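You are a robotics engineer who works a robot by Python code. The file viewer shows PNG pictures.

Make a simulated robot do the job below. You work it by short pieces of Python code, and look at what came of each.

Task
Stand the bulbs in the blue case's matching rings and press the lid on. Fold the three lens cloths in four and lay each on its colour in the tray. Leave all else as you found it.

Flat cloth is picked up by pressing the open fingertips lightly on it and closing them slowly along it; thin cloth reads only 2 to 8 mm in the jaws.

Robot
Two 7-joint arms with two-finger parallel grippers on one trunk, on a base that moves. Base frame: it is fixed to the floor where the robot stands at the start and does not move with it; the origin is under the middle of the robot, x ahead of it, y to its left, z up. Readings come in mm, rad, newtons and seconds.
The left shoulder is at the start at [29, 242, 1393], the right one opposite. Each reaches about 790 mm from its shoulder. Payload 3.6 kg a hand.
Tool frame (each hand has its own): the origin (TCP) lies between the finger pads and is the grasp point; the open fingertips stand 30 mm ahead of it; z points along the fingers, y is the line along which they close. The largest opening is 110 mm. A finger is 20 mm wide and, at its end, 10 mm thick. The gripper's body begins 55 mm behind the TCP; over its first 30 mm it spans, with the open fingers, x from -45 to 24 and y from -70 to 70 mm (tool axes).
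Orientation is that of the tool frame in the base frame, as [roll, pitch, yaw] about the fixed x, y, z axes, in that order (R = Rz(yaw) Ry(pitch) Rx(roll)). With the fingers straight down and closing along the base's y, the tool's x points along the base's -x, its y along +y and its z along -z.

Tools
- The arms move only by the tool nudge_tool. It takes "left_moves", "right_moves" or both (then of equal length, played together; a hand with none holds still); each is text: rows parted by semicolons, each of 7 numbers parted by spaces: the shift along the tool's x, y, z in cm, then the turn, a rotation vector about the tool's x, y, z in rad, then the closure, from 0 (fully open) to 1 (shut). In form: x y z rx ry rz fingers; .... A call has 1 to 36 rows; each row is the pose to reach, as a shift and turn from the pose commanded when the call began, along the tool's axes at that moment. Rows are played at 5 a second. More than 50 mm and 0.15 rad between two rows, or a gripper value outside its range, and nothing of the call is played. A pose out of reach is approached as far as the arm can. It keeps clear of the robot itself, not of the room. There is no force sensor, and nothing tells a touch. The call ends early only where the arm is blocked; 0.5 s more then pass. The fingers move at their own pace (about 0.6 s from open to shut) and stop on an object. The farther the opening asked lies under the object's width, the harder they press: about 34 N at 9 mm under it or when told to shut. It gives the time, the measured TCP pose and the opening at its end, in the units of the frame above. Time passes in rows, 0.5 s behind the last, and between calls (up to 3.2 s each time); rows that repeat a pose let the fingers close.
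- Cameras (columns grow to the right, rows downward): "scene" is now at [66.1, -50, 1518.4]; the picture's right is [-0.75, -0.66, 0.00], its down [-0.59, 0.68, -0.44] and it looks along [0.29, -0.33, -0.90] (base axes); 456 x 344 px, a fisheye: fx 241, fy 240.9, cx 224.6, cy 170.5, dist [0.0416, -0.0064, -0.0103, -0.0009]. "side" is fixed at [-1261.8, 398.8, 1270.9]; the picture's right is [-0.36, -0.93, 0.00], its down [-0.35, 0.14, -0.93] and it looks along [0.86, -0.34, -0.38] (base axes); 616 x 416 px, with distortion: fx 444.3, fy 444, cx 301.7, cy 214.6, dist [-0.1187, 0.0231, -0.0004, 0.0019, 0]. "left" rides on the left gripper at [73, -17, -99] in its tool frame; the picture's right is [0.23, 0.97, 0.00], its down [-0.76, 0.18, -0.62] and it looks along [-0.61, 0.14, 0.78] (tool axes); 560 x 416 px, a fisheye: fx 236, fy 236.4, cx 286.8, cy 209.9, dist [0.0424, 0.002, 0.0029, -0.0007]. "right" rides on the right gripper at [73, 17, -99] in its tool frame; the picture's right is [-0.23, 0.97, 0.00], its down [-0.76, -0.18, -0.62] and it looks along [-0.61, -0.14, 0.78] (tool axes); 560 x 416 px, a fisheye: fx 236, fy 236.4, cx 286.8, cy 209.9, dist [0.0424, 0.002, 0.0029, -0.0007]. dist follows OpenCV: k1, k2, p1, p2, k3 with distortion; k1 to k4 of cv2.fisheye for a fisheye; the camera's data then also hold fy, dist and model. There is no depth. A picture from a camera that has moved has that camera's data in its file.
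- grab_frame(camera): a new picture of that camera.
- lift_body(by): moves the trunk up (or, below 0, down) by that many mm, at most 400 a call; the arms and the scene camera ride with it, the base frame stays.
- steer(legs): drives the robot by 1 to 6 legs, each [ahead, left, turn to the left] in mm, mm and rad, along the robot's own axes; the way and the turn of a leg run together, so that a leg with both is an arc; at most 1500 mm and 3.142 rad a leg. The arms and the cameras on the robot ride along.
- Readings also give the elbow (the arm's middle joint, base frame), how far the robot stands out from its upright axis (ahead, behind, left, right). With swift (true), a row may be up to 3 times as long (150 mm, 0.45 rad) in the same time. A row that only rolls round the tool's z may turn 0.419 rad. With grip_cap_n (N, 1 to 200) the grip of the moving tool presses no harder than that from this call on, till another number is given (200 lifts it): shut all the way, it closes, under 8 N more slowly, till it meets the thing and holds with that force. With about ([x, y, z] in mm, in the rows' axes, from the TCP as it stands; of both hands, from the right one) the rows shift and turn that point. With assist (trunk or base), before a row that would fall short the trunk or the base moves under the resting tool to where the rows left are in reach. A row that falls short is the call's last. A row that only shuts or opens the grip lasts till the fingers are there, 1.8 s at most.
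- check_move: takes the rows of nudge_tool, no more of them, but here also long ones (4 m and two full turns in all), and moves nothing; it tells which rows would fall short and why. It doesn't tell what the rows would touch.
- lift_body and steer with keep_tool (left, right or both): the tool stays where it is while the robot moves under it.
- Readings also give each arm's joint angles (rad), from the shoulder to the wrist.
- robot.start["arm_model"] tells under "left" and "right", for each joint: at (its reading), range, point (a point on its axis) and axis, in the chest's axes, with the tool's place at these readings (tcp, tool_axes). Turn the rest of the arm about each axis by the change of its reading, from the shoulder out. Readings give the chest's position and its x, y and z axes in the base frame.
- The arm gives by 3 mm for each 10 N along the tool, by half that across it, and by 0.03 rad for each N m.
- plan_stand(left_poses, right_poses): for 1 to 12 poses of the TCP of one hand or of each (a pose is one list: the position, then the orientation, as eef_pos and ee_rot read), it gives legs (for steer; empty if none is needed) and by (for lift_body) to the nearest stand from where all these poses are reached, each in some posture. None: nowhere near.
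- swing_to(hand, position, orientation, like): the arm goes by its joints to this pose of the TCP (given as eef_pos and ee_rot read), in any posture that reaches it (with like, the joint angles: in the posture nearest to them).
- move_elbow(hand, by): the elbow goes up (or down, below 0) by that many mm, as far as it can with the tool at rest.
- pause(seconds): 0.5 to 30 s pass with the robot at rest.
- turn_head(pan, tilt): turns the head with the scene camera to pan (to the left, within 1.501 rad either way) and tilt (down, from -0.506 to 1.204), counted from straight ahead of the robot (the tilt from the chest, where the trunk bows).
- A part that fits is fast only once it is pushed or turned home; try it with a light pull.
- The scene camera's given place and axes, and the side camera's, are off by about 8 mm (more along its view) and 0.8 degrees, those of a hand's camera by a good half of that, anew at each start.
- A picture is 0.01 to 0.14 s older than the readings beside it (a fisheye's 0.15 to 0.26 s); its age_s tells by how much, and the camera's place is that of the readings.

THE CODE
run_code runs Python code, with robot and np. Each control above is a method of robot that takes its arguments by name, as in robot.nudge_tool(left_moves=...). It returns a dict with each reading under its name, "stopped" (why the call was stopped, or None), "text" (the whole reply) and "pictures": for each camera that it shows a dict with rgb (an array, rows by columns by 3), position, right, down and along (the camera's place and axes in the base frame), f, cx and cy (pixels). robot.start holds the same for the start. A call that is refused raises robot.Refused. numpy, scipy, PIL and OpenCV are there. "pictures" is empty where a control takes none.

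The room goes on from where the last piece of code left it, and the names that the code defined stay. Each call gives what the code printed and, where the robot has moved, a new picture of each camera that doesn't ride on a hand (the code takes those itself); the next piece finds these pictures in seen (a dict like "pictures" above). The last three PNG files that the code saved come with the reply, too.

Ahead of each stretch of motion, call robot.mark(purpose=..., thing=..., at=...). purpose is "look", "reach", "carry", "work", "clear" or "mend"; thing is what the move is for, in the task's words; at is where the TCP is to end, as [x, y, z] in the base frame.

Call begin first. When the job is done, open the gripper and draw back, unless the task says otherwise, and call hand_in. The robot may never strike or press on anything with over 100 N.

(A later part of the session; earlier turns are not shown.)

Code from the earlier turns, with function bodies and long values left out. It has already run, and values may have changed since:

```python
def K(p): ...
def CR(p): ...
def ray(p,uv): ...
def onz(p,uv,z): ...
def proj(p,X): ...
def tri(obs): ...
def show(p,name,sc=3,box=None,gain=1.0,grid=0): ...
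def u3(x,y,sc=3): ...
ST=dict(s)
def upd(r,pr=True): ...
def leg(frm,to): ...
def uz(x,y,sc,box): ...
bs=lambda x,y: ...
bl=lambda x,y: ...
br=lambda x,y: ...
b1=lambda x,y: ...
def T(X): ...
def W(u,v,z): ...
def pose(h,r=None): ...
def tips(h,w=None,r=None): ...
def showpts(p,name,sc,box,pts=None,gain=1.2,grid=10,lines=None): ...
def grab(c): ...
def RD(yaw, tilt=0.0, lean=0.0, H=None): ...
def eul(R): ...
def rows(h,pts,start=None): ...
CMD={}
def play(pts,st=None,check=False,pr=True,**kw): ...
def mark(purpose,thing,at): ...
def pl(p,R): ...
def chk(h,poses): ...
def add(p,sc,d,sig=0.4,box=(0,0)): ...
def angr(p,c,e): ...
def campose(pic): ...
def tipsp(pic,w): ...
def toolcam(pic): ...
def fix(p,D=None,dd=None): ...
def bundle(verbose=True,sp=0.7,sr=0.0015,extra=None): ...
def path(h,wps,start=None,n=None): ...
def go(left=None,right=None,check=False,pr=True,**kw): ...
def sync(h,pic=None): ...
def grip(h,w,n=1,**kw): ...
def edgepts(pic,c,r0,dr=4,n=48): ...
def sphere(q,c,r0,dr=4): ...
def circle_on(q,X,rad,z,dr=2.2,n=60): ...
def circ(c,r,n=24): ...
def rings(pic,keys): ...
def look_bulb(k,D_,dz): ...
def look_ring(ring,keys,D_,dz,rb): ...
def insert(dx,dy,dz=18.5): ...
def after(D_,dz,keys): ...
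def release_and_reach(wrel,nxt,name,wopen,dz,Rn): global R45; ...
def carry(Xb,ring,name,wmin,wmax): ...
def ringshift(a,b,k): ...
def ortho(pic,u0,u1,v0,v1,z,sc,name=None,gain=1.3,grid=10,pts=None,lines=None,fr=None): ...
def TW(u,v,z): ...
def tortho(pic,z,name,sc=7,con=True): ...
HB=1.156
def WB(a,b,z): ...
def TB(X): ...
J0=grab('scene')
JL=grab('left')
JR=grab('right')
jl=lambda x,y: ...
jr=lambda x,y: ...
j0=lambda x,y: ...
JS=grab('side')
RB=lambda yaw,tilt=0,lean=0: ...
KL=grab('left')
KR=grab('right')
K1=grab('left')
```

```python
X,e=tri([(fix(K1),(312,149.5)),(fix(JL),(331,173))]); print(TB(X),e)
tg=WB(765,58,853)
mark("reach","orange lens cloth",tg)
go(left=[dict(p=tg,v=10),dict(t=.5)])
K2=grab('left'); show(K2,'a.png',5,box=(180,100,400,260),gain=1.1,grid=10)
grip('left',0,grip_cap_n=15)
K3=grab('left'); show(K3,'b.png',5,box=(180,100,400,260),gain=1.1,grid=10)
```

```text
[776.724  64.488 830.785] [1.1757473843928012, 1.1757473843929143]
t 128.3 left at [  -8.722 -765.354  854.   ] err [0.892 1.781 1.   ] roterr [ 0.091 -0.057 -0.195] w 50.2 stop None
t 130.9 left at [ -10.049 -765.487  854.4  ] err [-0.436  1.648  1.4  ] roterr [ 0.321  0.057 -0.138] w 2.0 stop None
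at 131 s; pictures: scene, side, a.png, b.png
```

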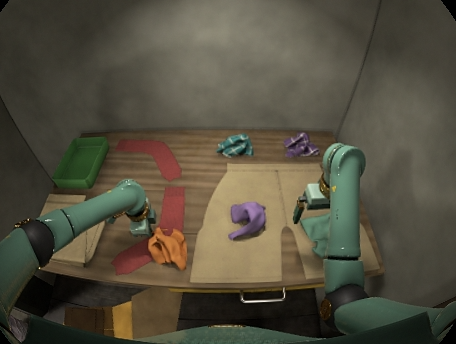

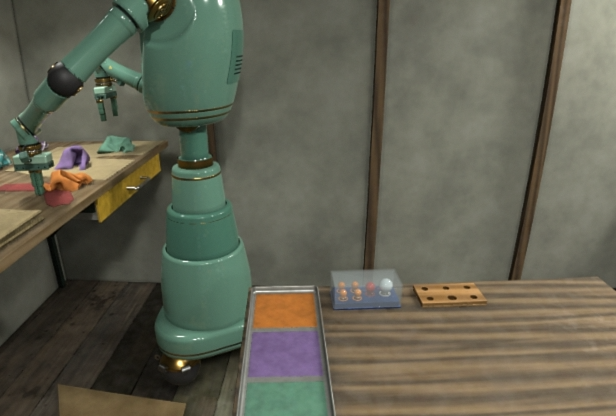

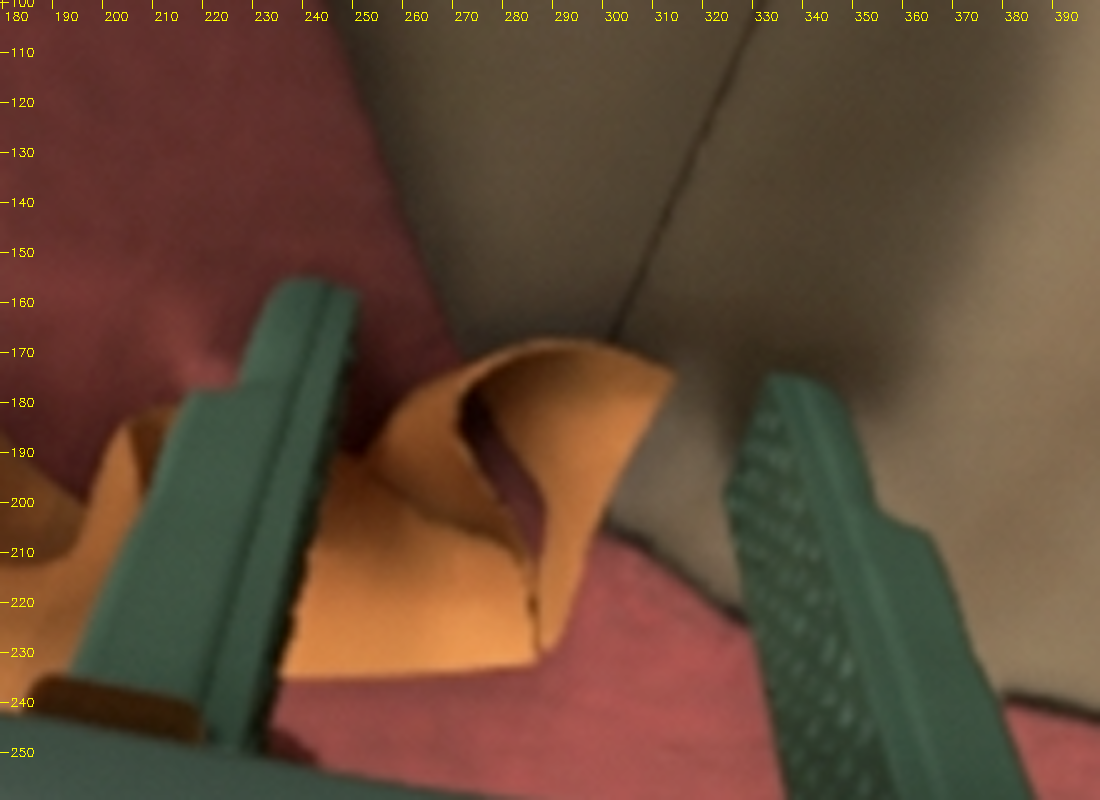

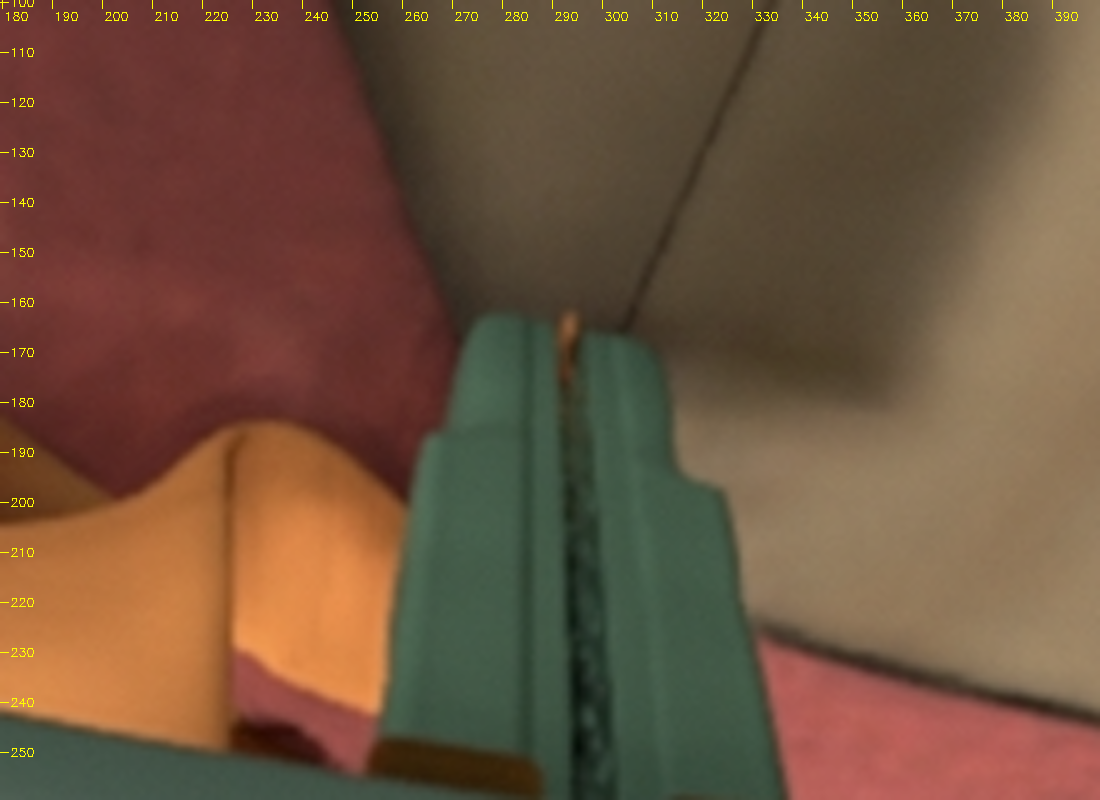

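```python
mark("carry","orange lens cloth",WB(740,10,1210))
wp=[dict(p=WB(762,50,900),v=15),dict(p=WB(745,20,1100),v=30),dict(p=WB(740,10,1210),v=30),dict(t=2)]
go(left=wp,check=True)
go(left=wp,grip_cap_n=30)
L0=grab('scene');LR=grab('right');LL=grab('left');LS=grab('side')
show(L0,'s.png',3,gain=1.2);show(LS,'sd.png',5,box=(0,0,200,220),gain=1.2,grid=10);show(LL,'l.png',2,gain=1.1)
```

```text
18 rows: every row is in reach
t 134.8 left at [ -54.01  -738.567 1212.8  ] err [ 1.215 -0.563  2.8  ] roterr [ 0.321  0.057 -0.138] w 1.9 stop None
at 135 s; pictures: scene, side, s.png, sd.png, l.png
```

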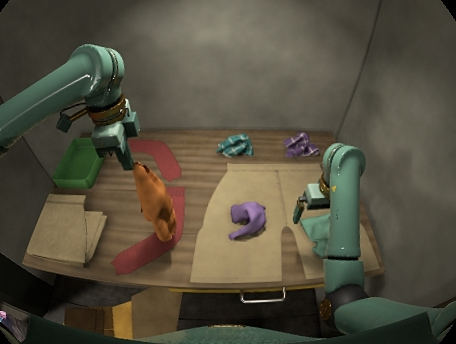

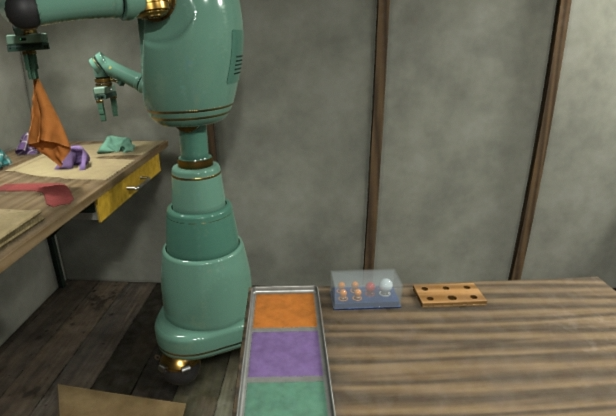

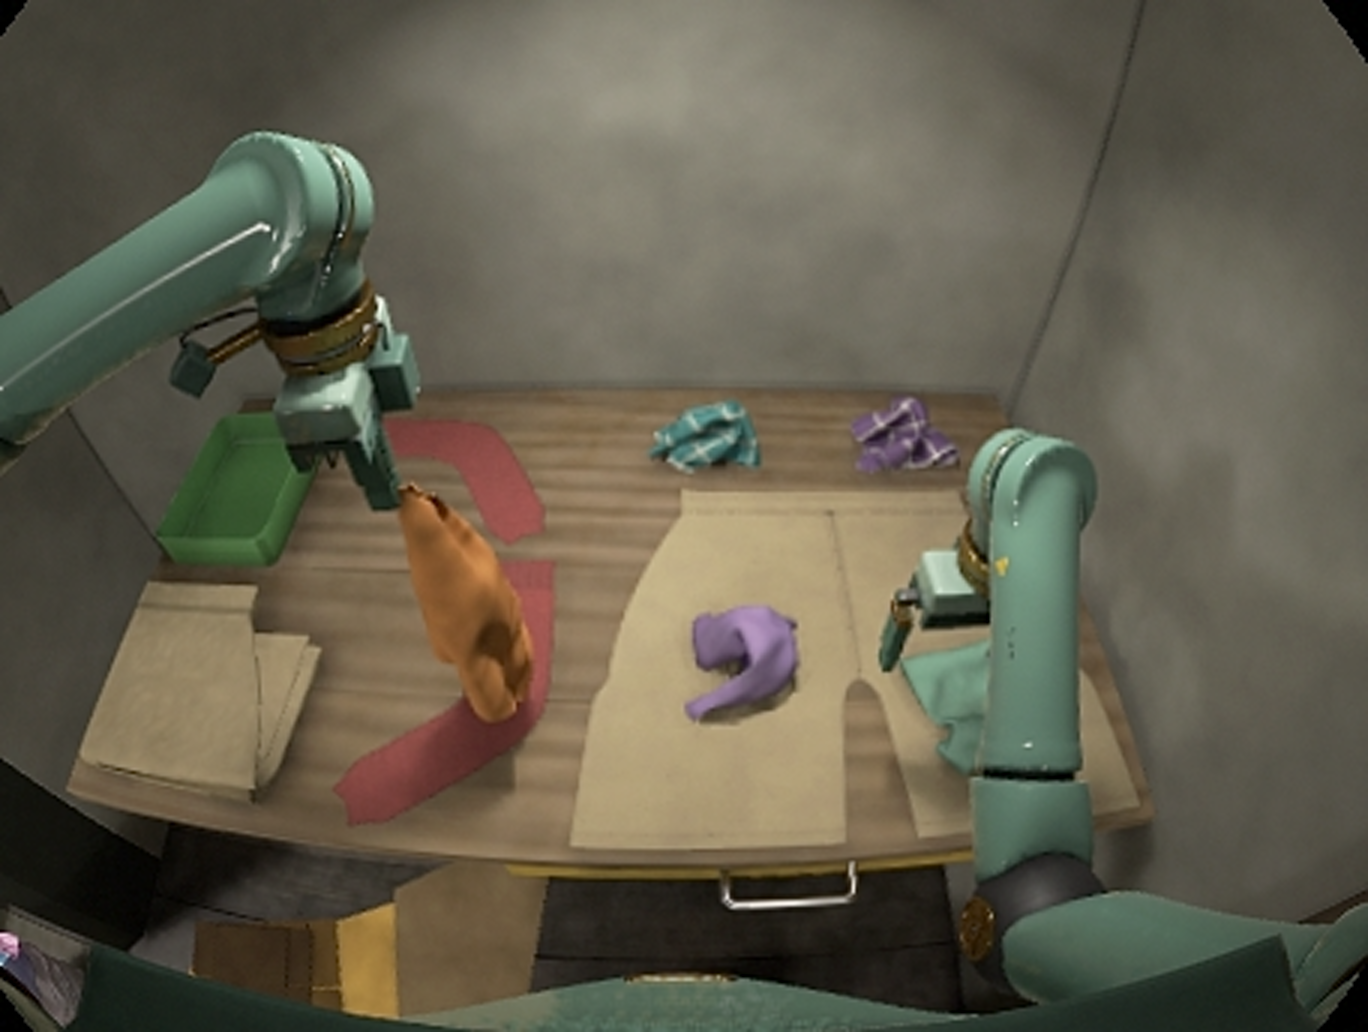

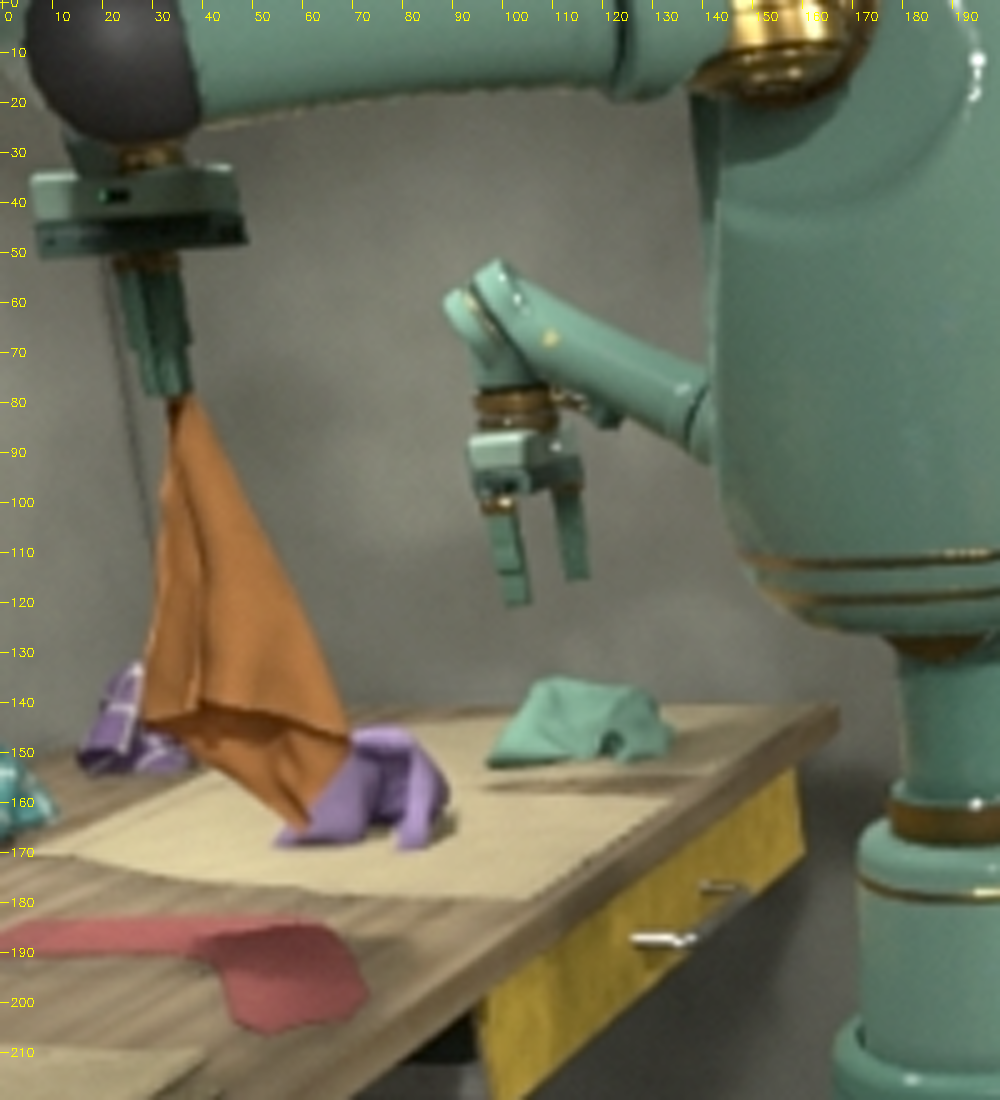

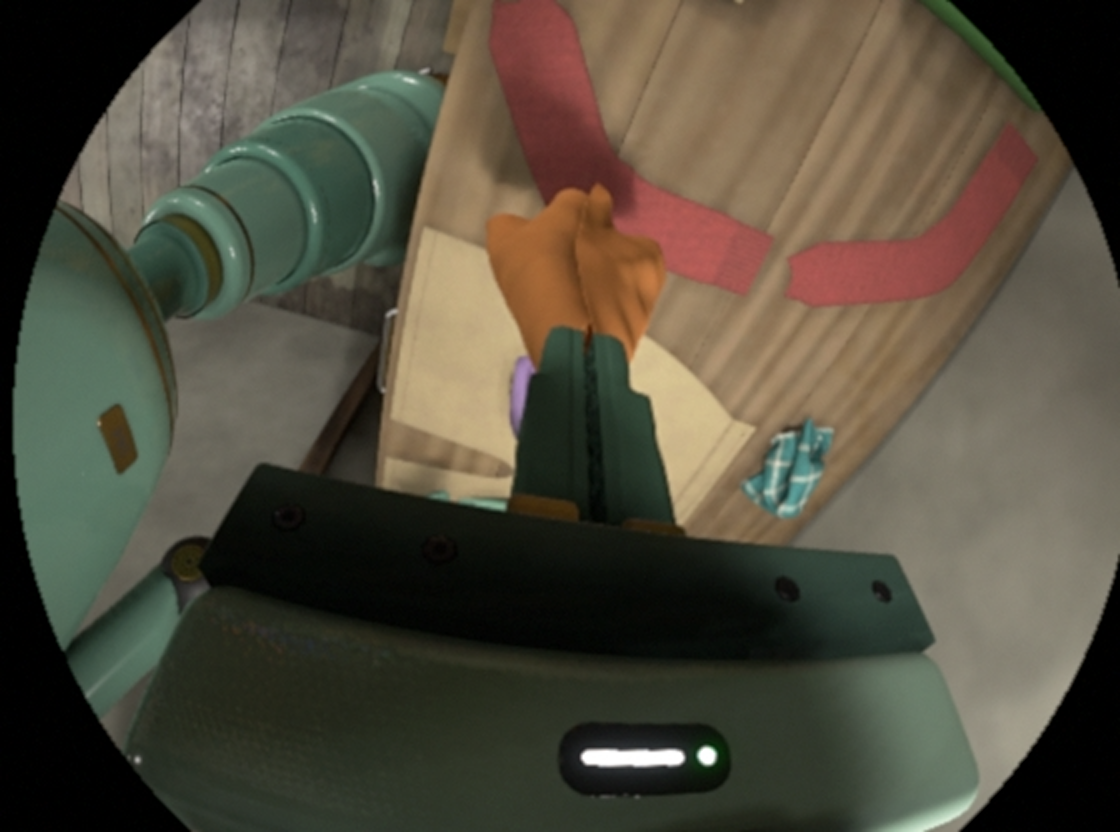

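```python
show(LL,'l.png',10,box=(230,80,345,195),gain=1.2,grid=10);show(LS,'sd.png',12,box=(15,70,85,175),gain=1.2,grid=10);show(L0,'s.png',12,box=(120,150,190,250),gain=1.3,grid=10)
for nm,o in [('bottom',[(LS,(59.5,165)),(L0,(166,240))]),('mid',[(LS,(37.5,141)),(LL,(288,96))]),('right',[(LS,(69,148)),(LL,(247,110))]),('left',[(LS,(28,144)),(LL,(330,125))])]:
    X,e=tri([(fix(p),uv) for p,uv in o]); print(nm,TB(X),np.round(e,1),np.linalg.norm(X-(CMD['left'][0]-[0,0,25])))
```

```text
bottom [718.025 -21.135 893.109] [7.3 7.3] 294.3683981160357
mid [742.04   29.68  991.452] [9.7 9.7] 194.5570952461657
right [683.893 -24.995 951.548] [1.9 1.9] 242.63610401940983
left [807.595   3.812 974.678] [1. 1.] 221.00427549812946
at 135 s; pictures: l.png, sd.png, s.png
```

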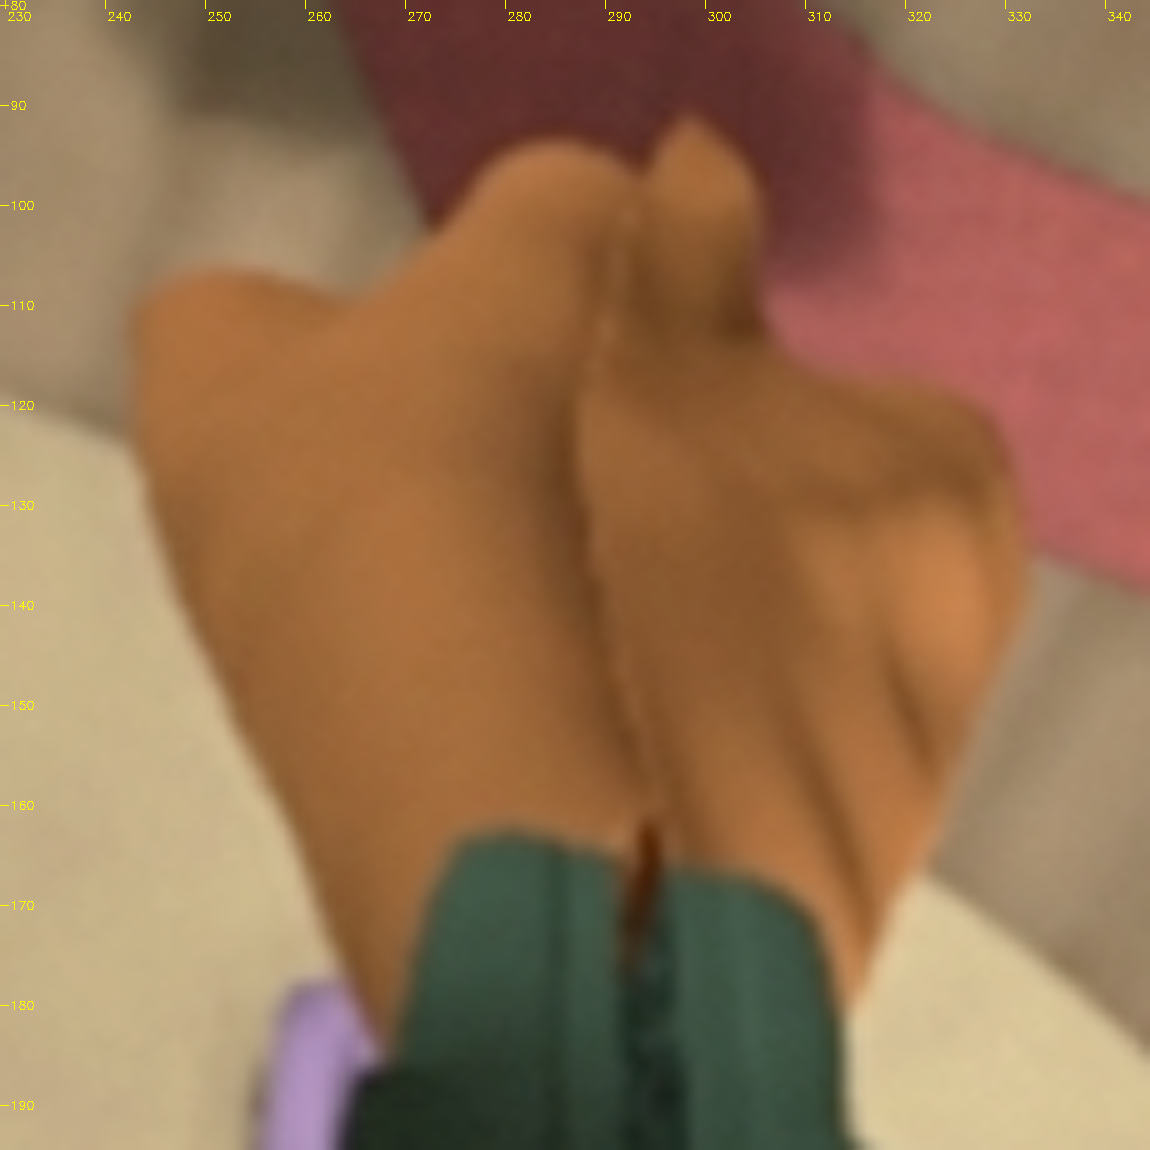

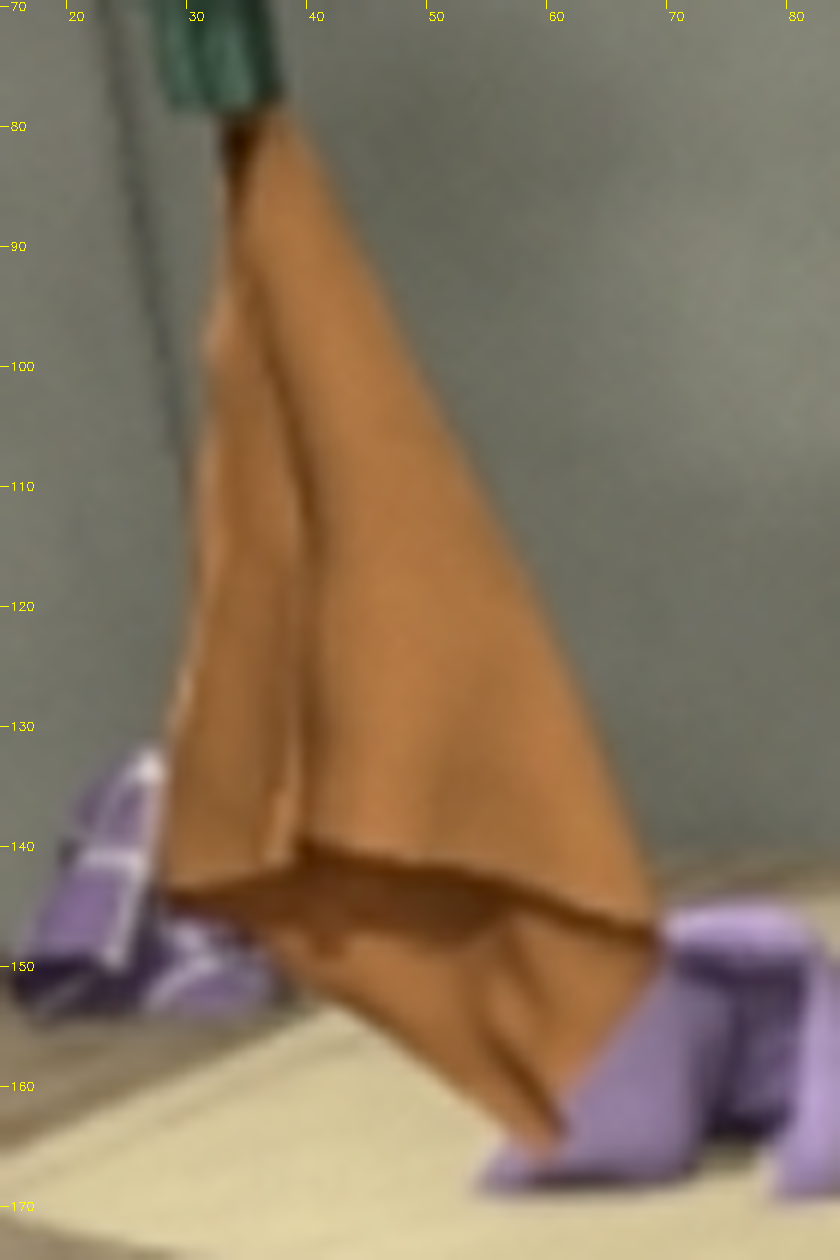

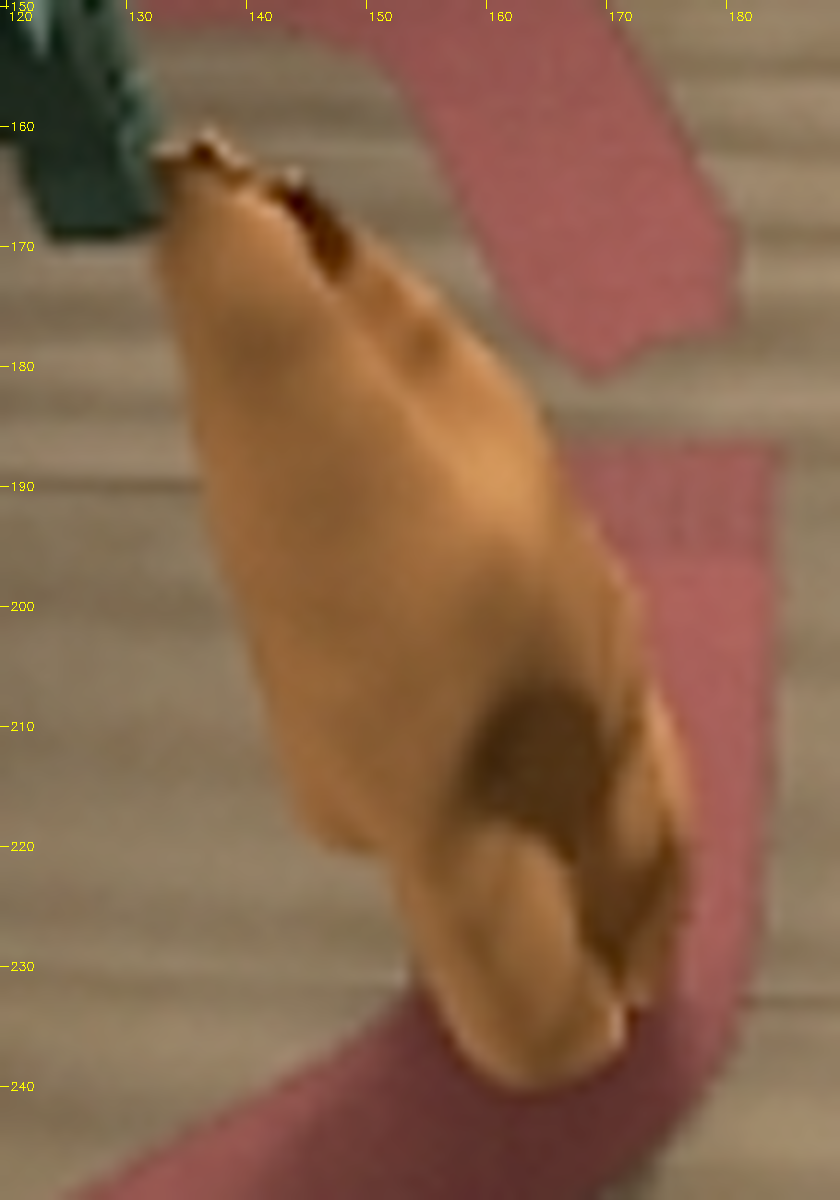

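```python
mark("reach","green lens cloth",WB(700,-560,930))
wp=[dict(p=WB(700,-535,940),R=RB(0.25),w=60,v=25),dict(t=1)]
go(right=wp,check=True)
go(right=wp)
print(TB(ST['right_elbow']),ST['right_joint angles'],ST['stands out'])
M1=grab('right'); show(M1,'r.png',5,box=(150,60,430,280),gain=1.2,grid=10)
show(KR,'a.png',9,box=(155,70,305,220),gain=1.1,grid=10)
```

```text
8 rows: every row is in reach
t 136.6 right at [-595.36  -648.374  937.7  ] err [-0.777  1.777 -2.3  ] roterr [-0.034 -0.057 -0.206] w 60.1 stop None
[ 428.156 -431.875 1094.4  ] [0.246, -0.047, 0.368, 1.6, 2.211, 2.244, 1.707] [494.0, 303.0, 510.0, 401.0]
at 137 s; pictures: scene, side, r.png, a.png
```

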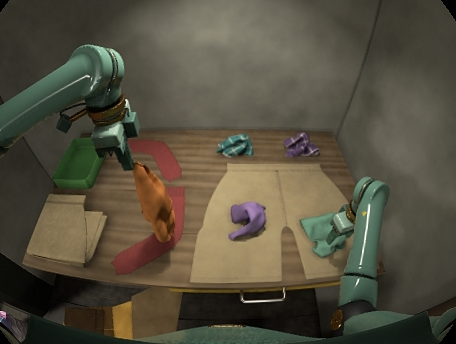

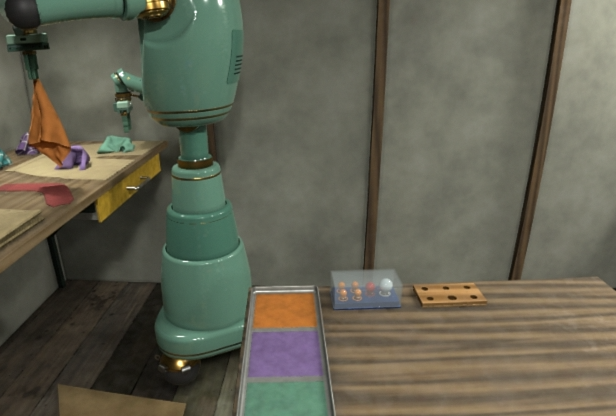

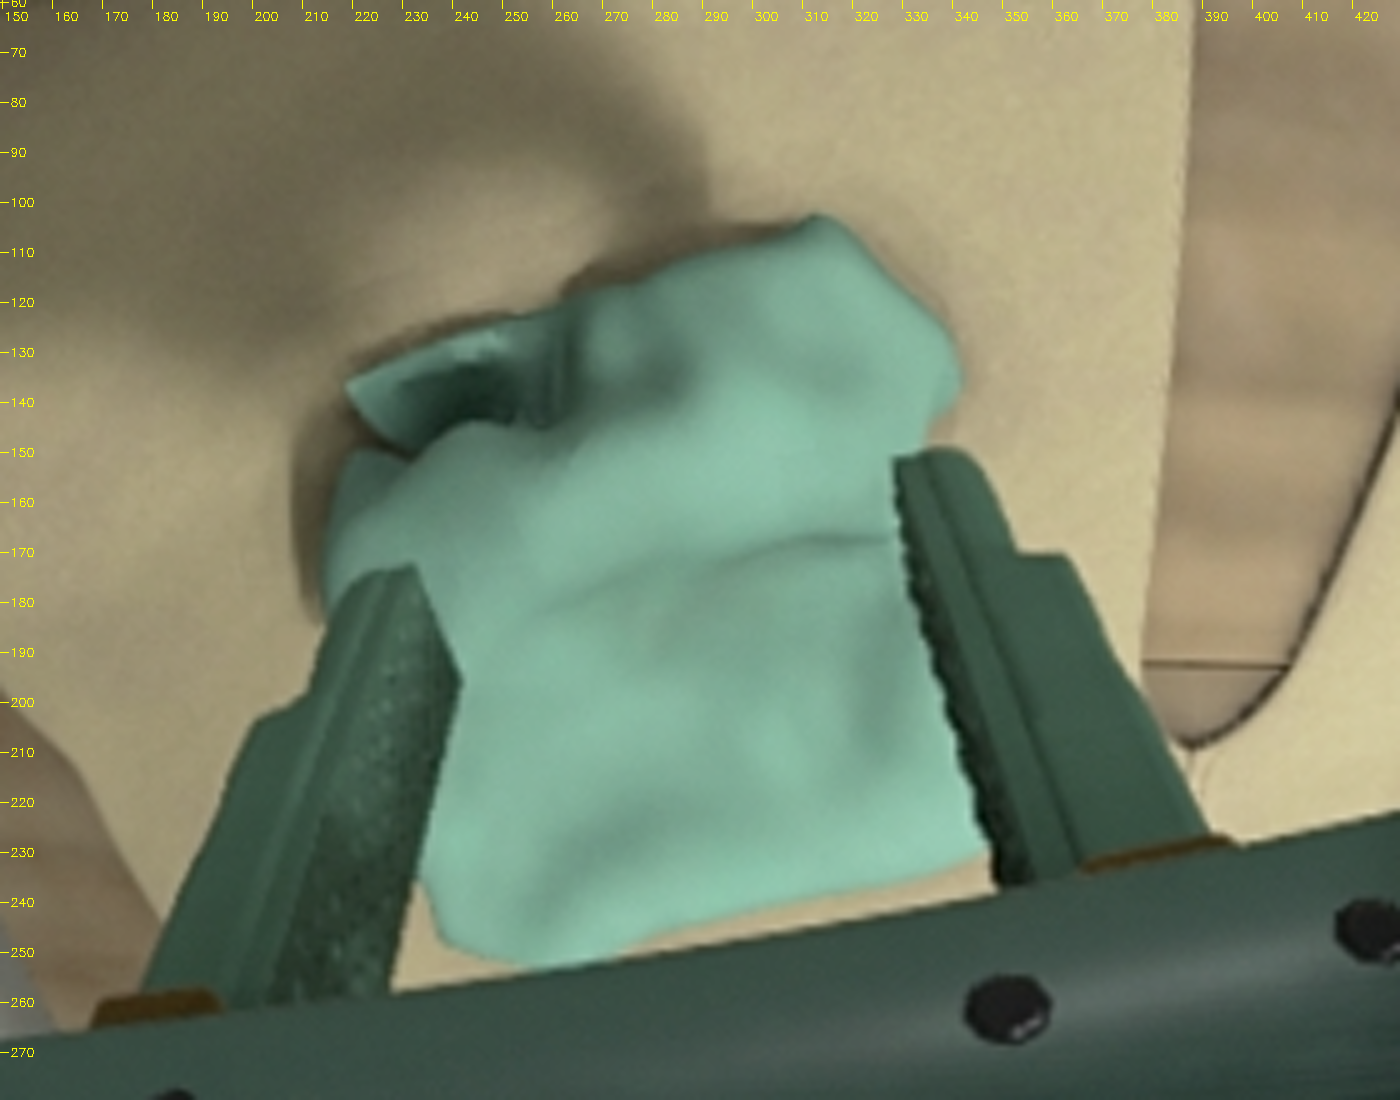

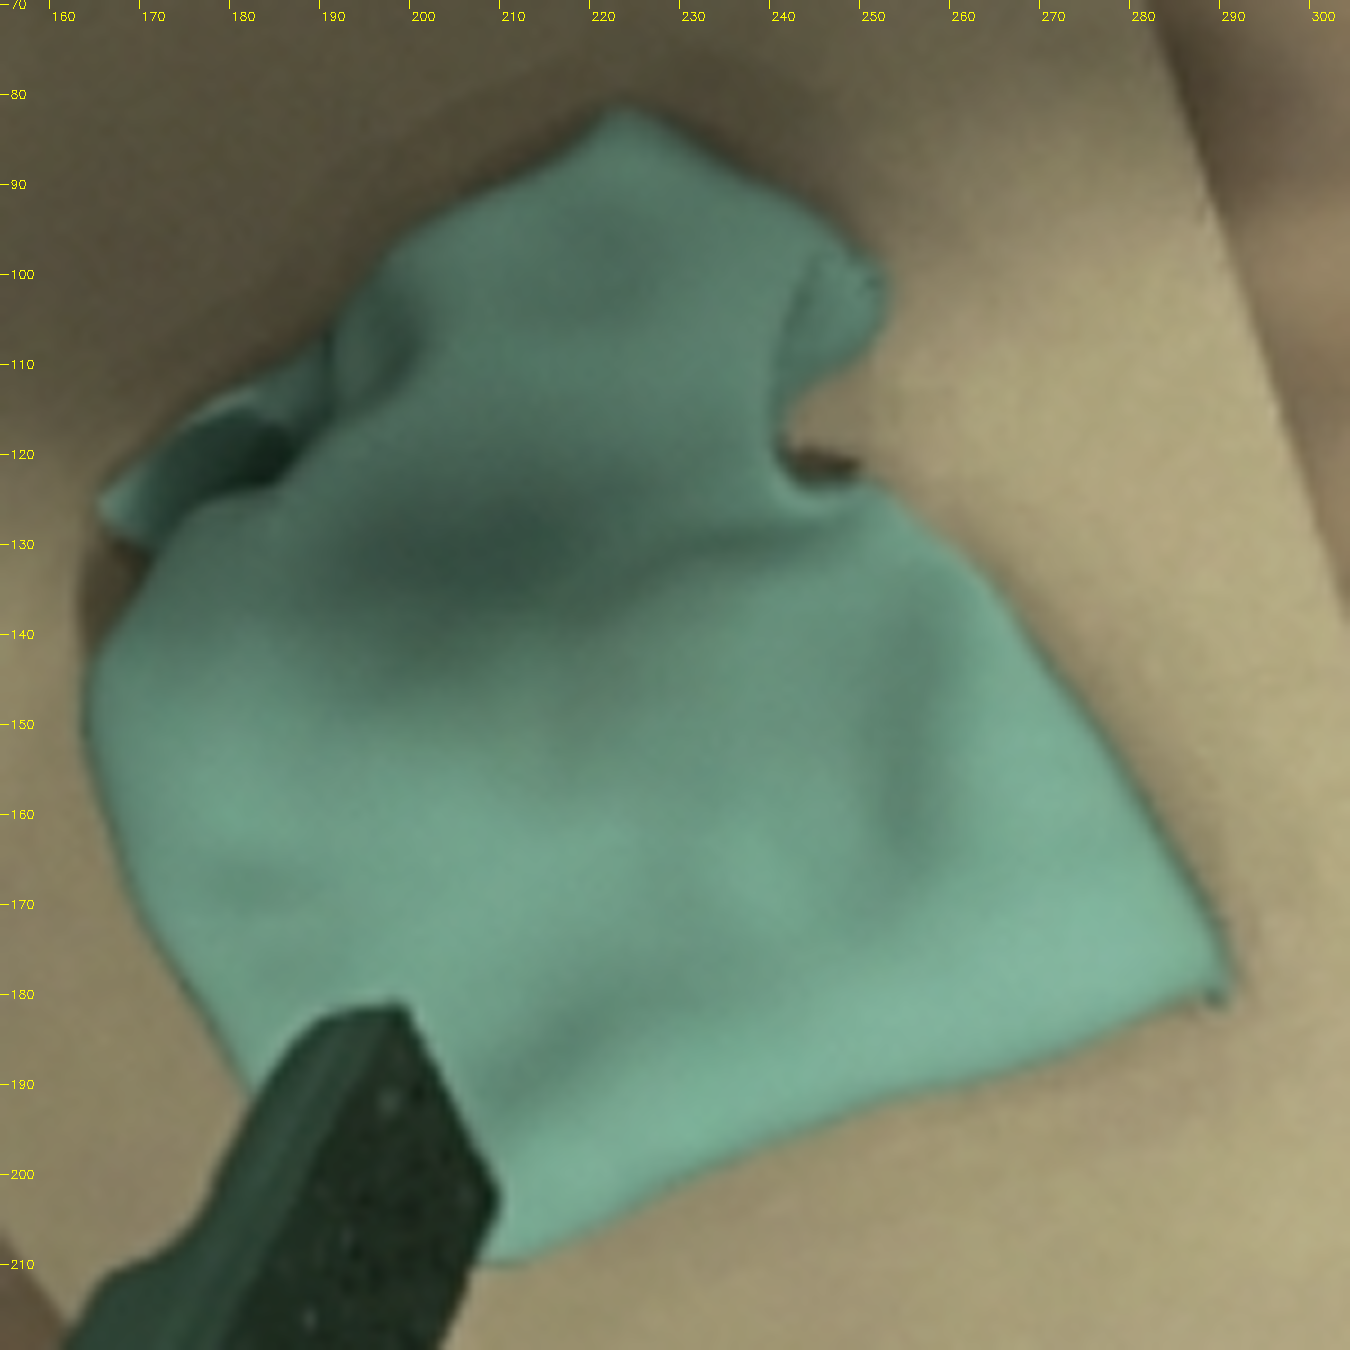

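```python
M0=grab('scene')
for nm,o in [('flap tip',[(M1,(218.5,136.7)),(KR,(165.3,126)),(JR,(186,177))]),('flap ridge',[(M1,(245,128.5)),(KR,(180,114)),(JR,(201,168))]),('dome lip',[(M1,(244,144)),(KR,(183,124))]),('near tip',[(M1,(313,102.3)),(KR,(224,81.3)),(JR,(240,140))])]:
    X,e=tri([(fix(p),uv) for p,uv in o]); print(nm,TB(X),np.round(e,1))
ortho(M1,650,800,-640,-460,832,6,'a.png',fr=WB,grid=10)
show(M0,'s.png',14,box=(290,200,365,265),gain=1.3,grid=10)
```

```text
flap tip [ 702.982 -598.707  827.091] [0.9 0.9 1.4]
flap ridge [ 695.209 -572.092  826.1  ] [1.4 1.7 2.2]
dome lip [ 708.465 -573.704  828.569] [2.1 2.1]
near tip [ 673.455 -509.227  810.837] [1.1 1.7 1.9]
at 139 s; pictures: a.png, s.png
```

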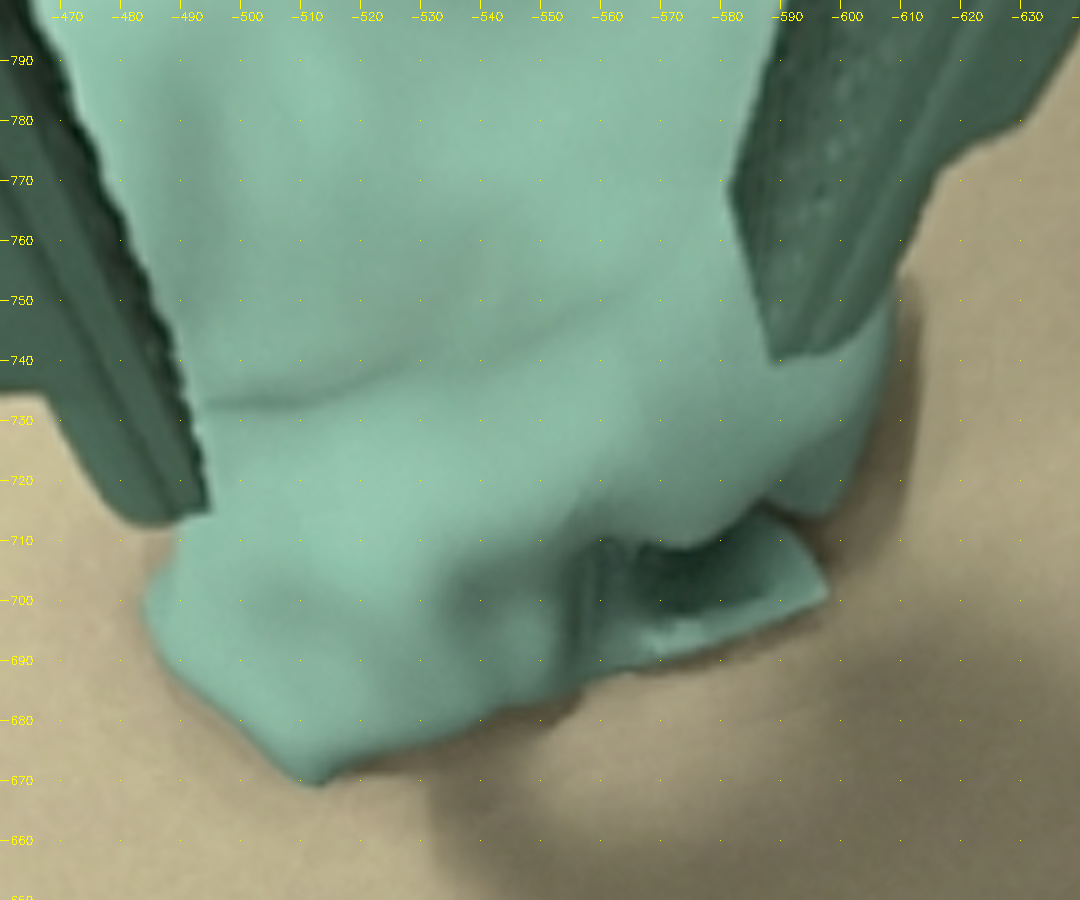

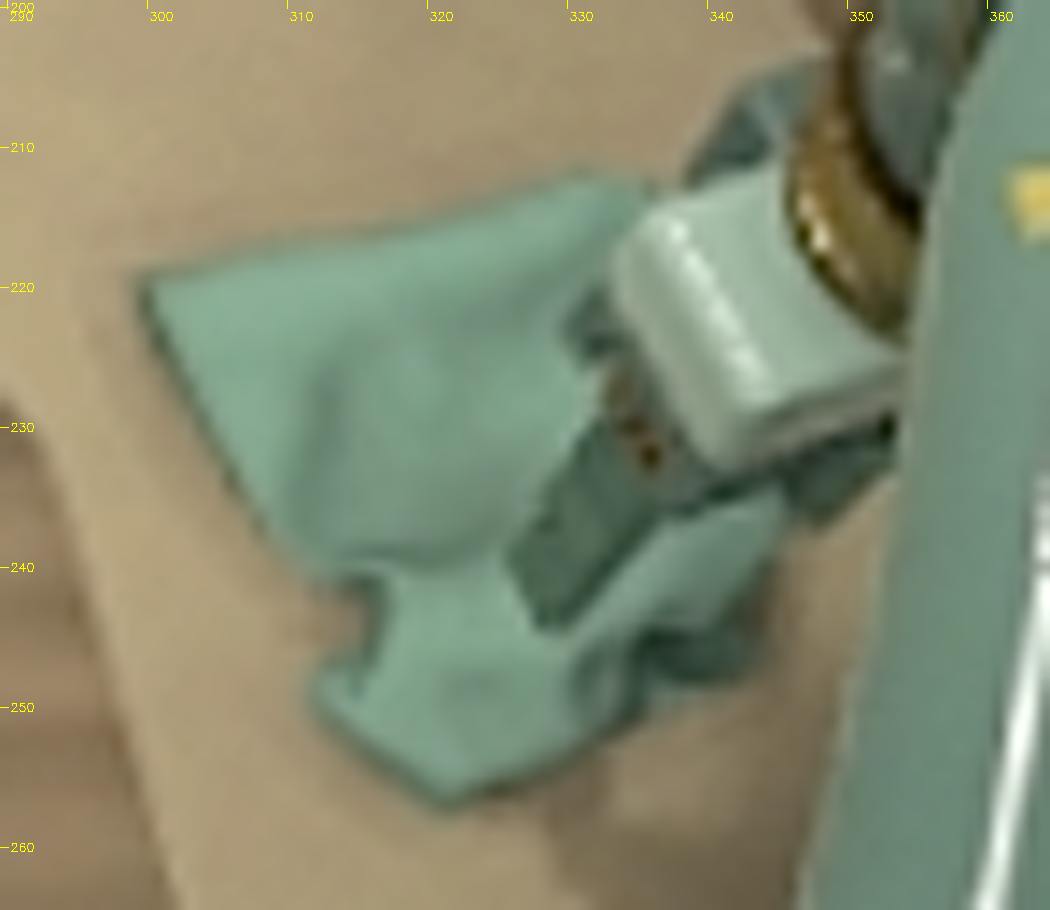

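```python
sync('right',M1)
tg=WB(697,-587,853.5)
mark("reach","green lens cloth",tg)
go(right=[dict(p=tg+[0,0,40],R=RB(0.28),w=40,v=20),dict(p=tg,v=10),dict(t=.6)])
M2=grab('right'); show(M2,'a.png',5,box=(170,100,390,260),gain=1.2,grid=10)
grip('right',0,grip_cap_n=30)
M3=grab('right'); show(M3,'b.png',5,box=(170,100,390,260),gain=1.2,grid=10)
```

```text
t 141.1 right at [-646.266 -643.34   857.3  ] err [-0.15  -0.758  3.8  ] roterr [-0.206  0.172 -0.091] w 40.4 stop None
t 142.9 right at [-645.438 -644.538  857.6  ] err [ 0.678 -1.956  4.1  ] roterr [-0.148  0.229 -0.034] w 1.5 stop None
at 143 s; pictures: scene, side, a.png, b.png
```

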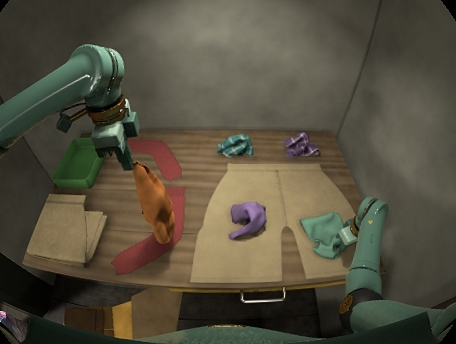

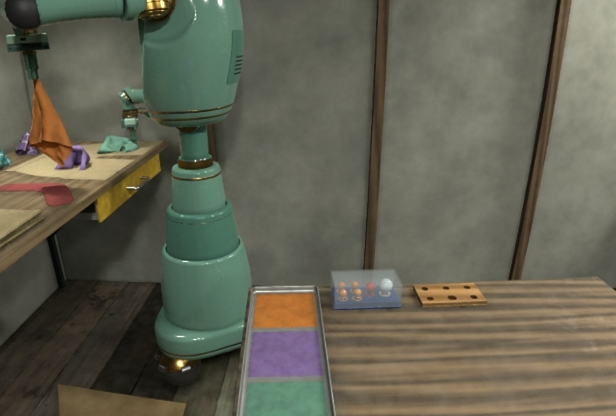

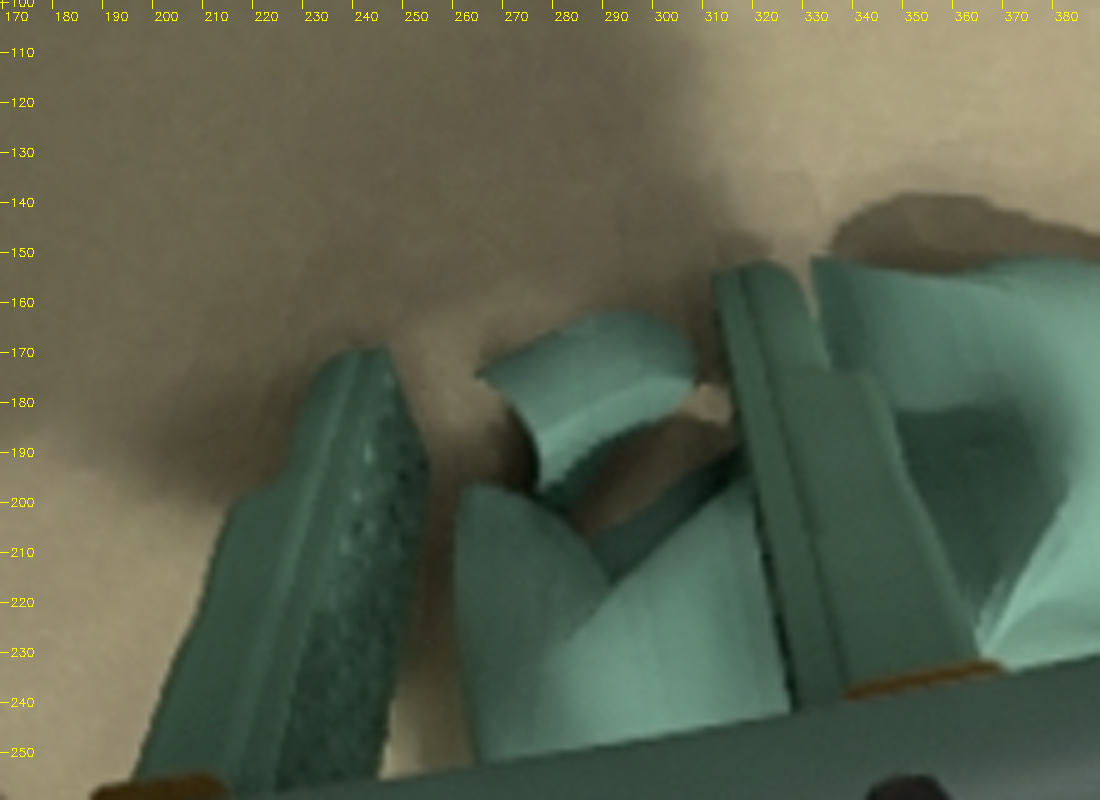

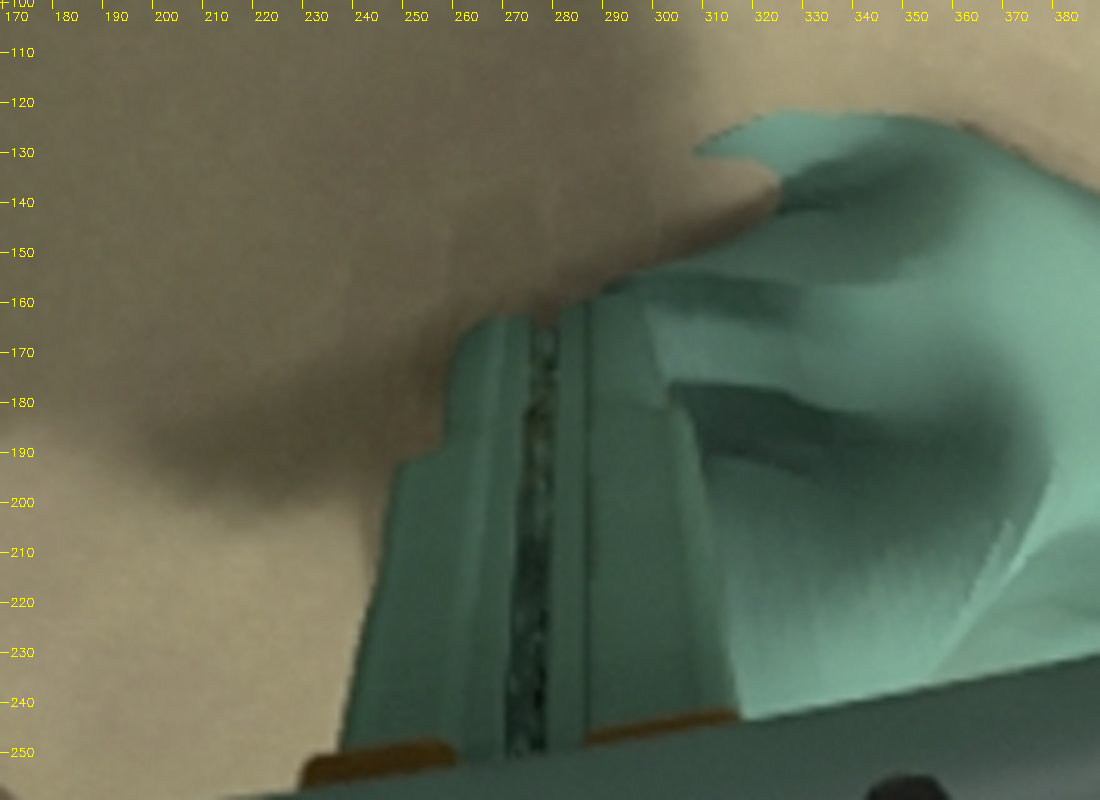

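```python
mark("carry","green lens cloth",WB(730,-440,1200))
wp=[dict(p=WB(700,-580,900),v=15),dict(p=WB(735,-520,1080),v=30,R=RB(0.6)),dict(p=WB(730,-430,1200),v=30,R=RB(1.0)),dict(t=2)]
r=go(right=wp,check=True)
if 'every row' in r['text']:
    go(right=wp)
    print(TB(ST['right_elbow']),ST['right_joint angles'],ST['stands out'])
    N0=grab('scene');NR=grab('right');NS=grab('side')
    show(N0,'s.png',3,gain=1.2);show(NS,'sd.png',5,box=(0,0,200,220),gain=1.2,grid=10);show(NR,'r.png',4,box=(150,40,430,260),gain=1.1)
```

```text
19 rows: right hand would fall short: row 14, 15, 16, 17, 18, 19 (row 14: joint 5, 6 at its end (1 is at the shoulder); short by 7.0 mm and 0.017 rad; another posture of the arm reaches the last pose; with assist the robot looks for a place from which the rows are in reach)
at 143 s; pictures: scene, side
```

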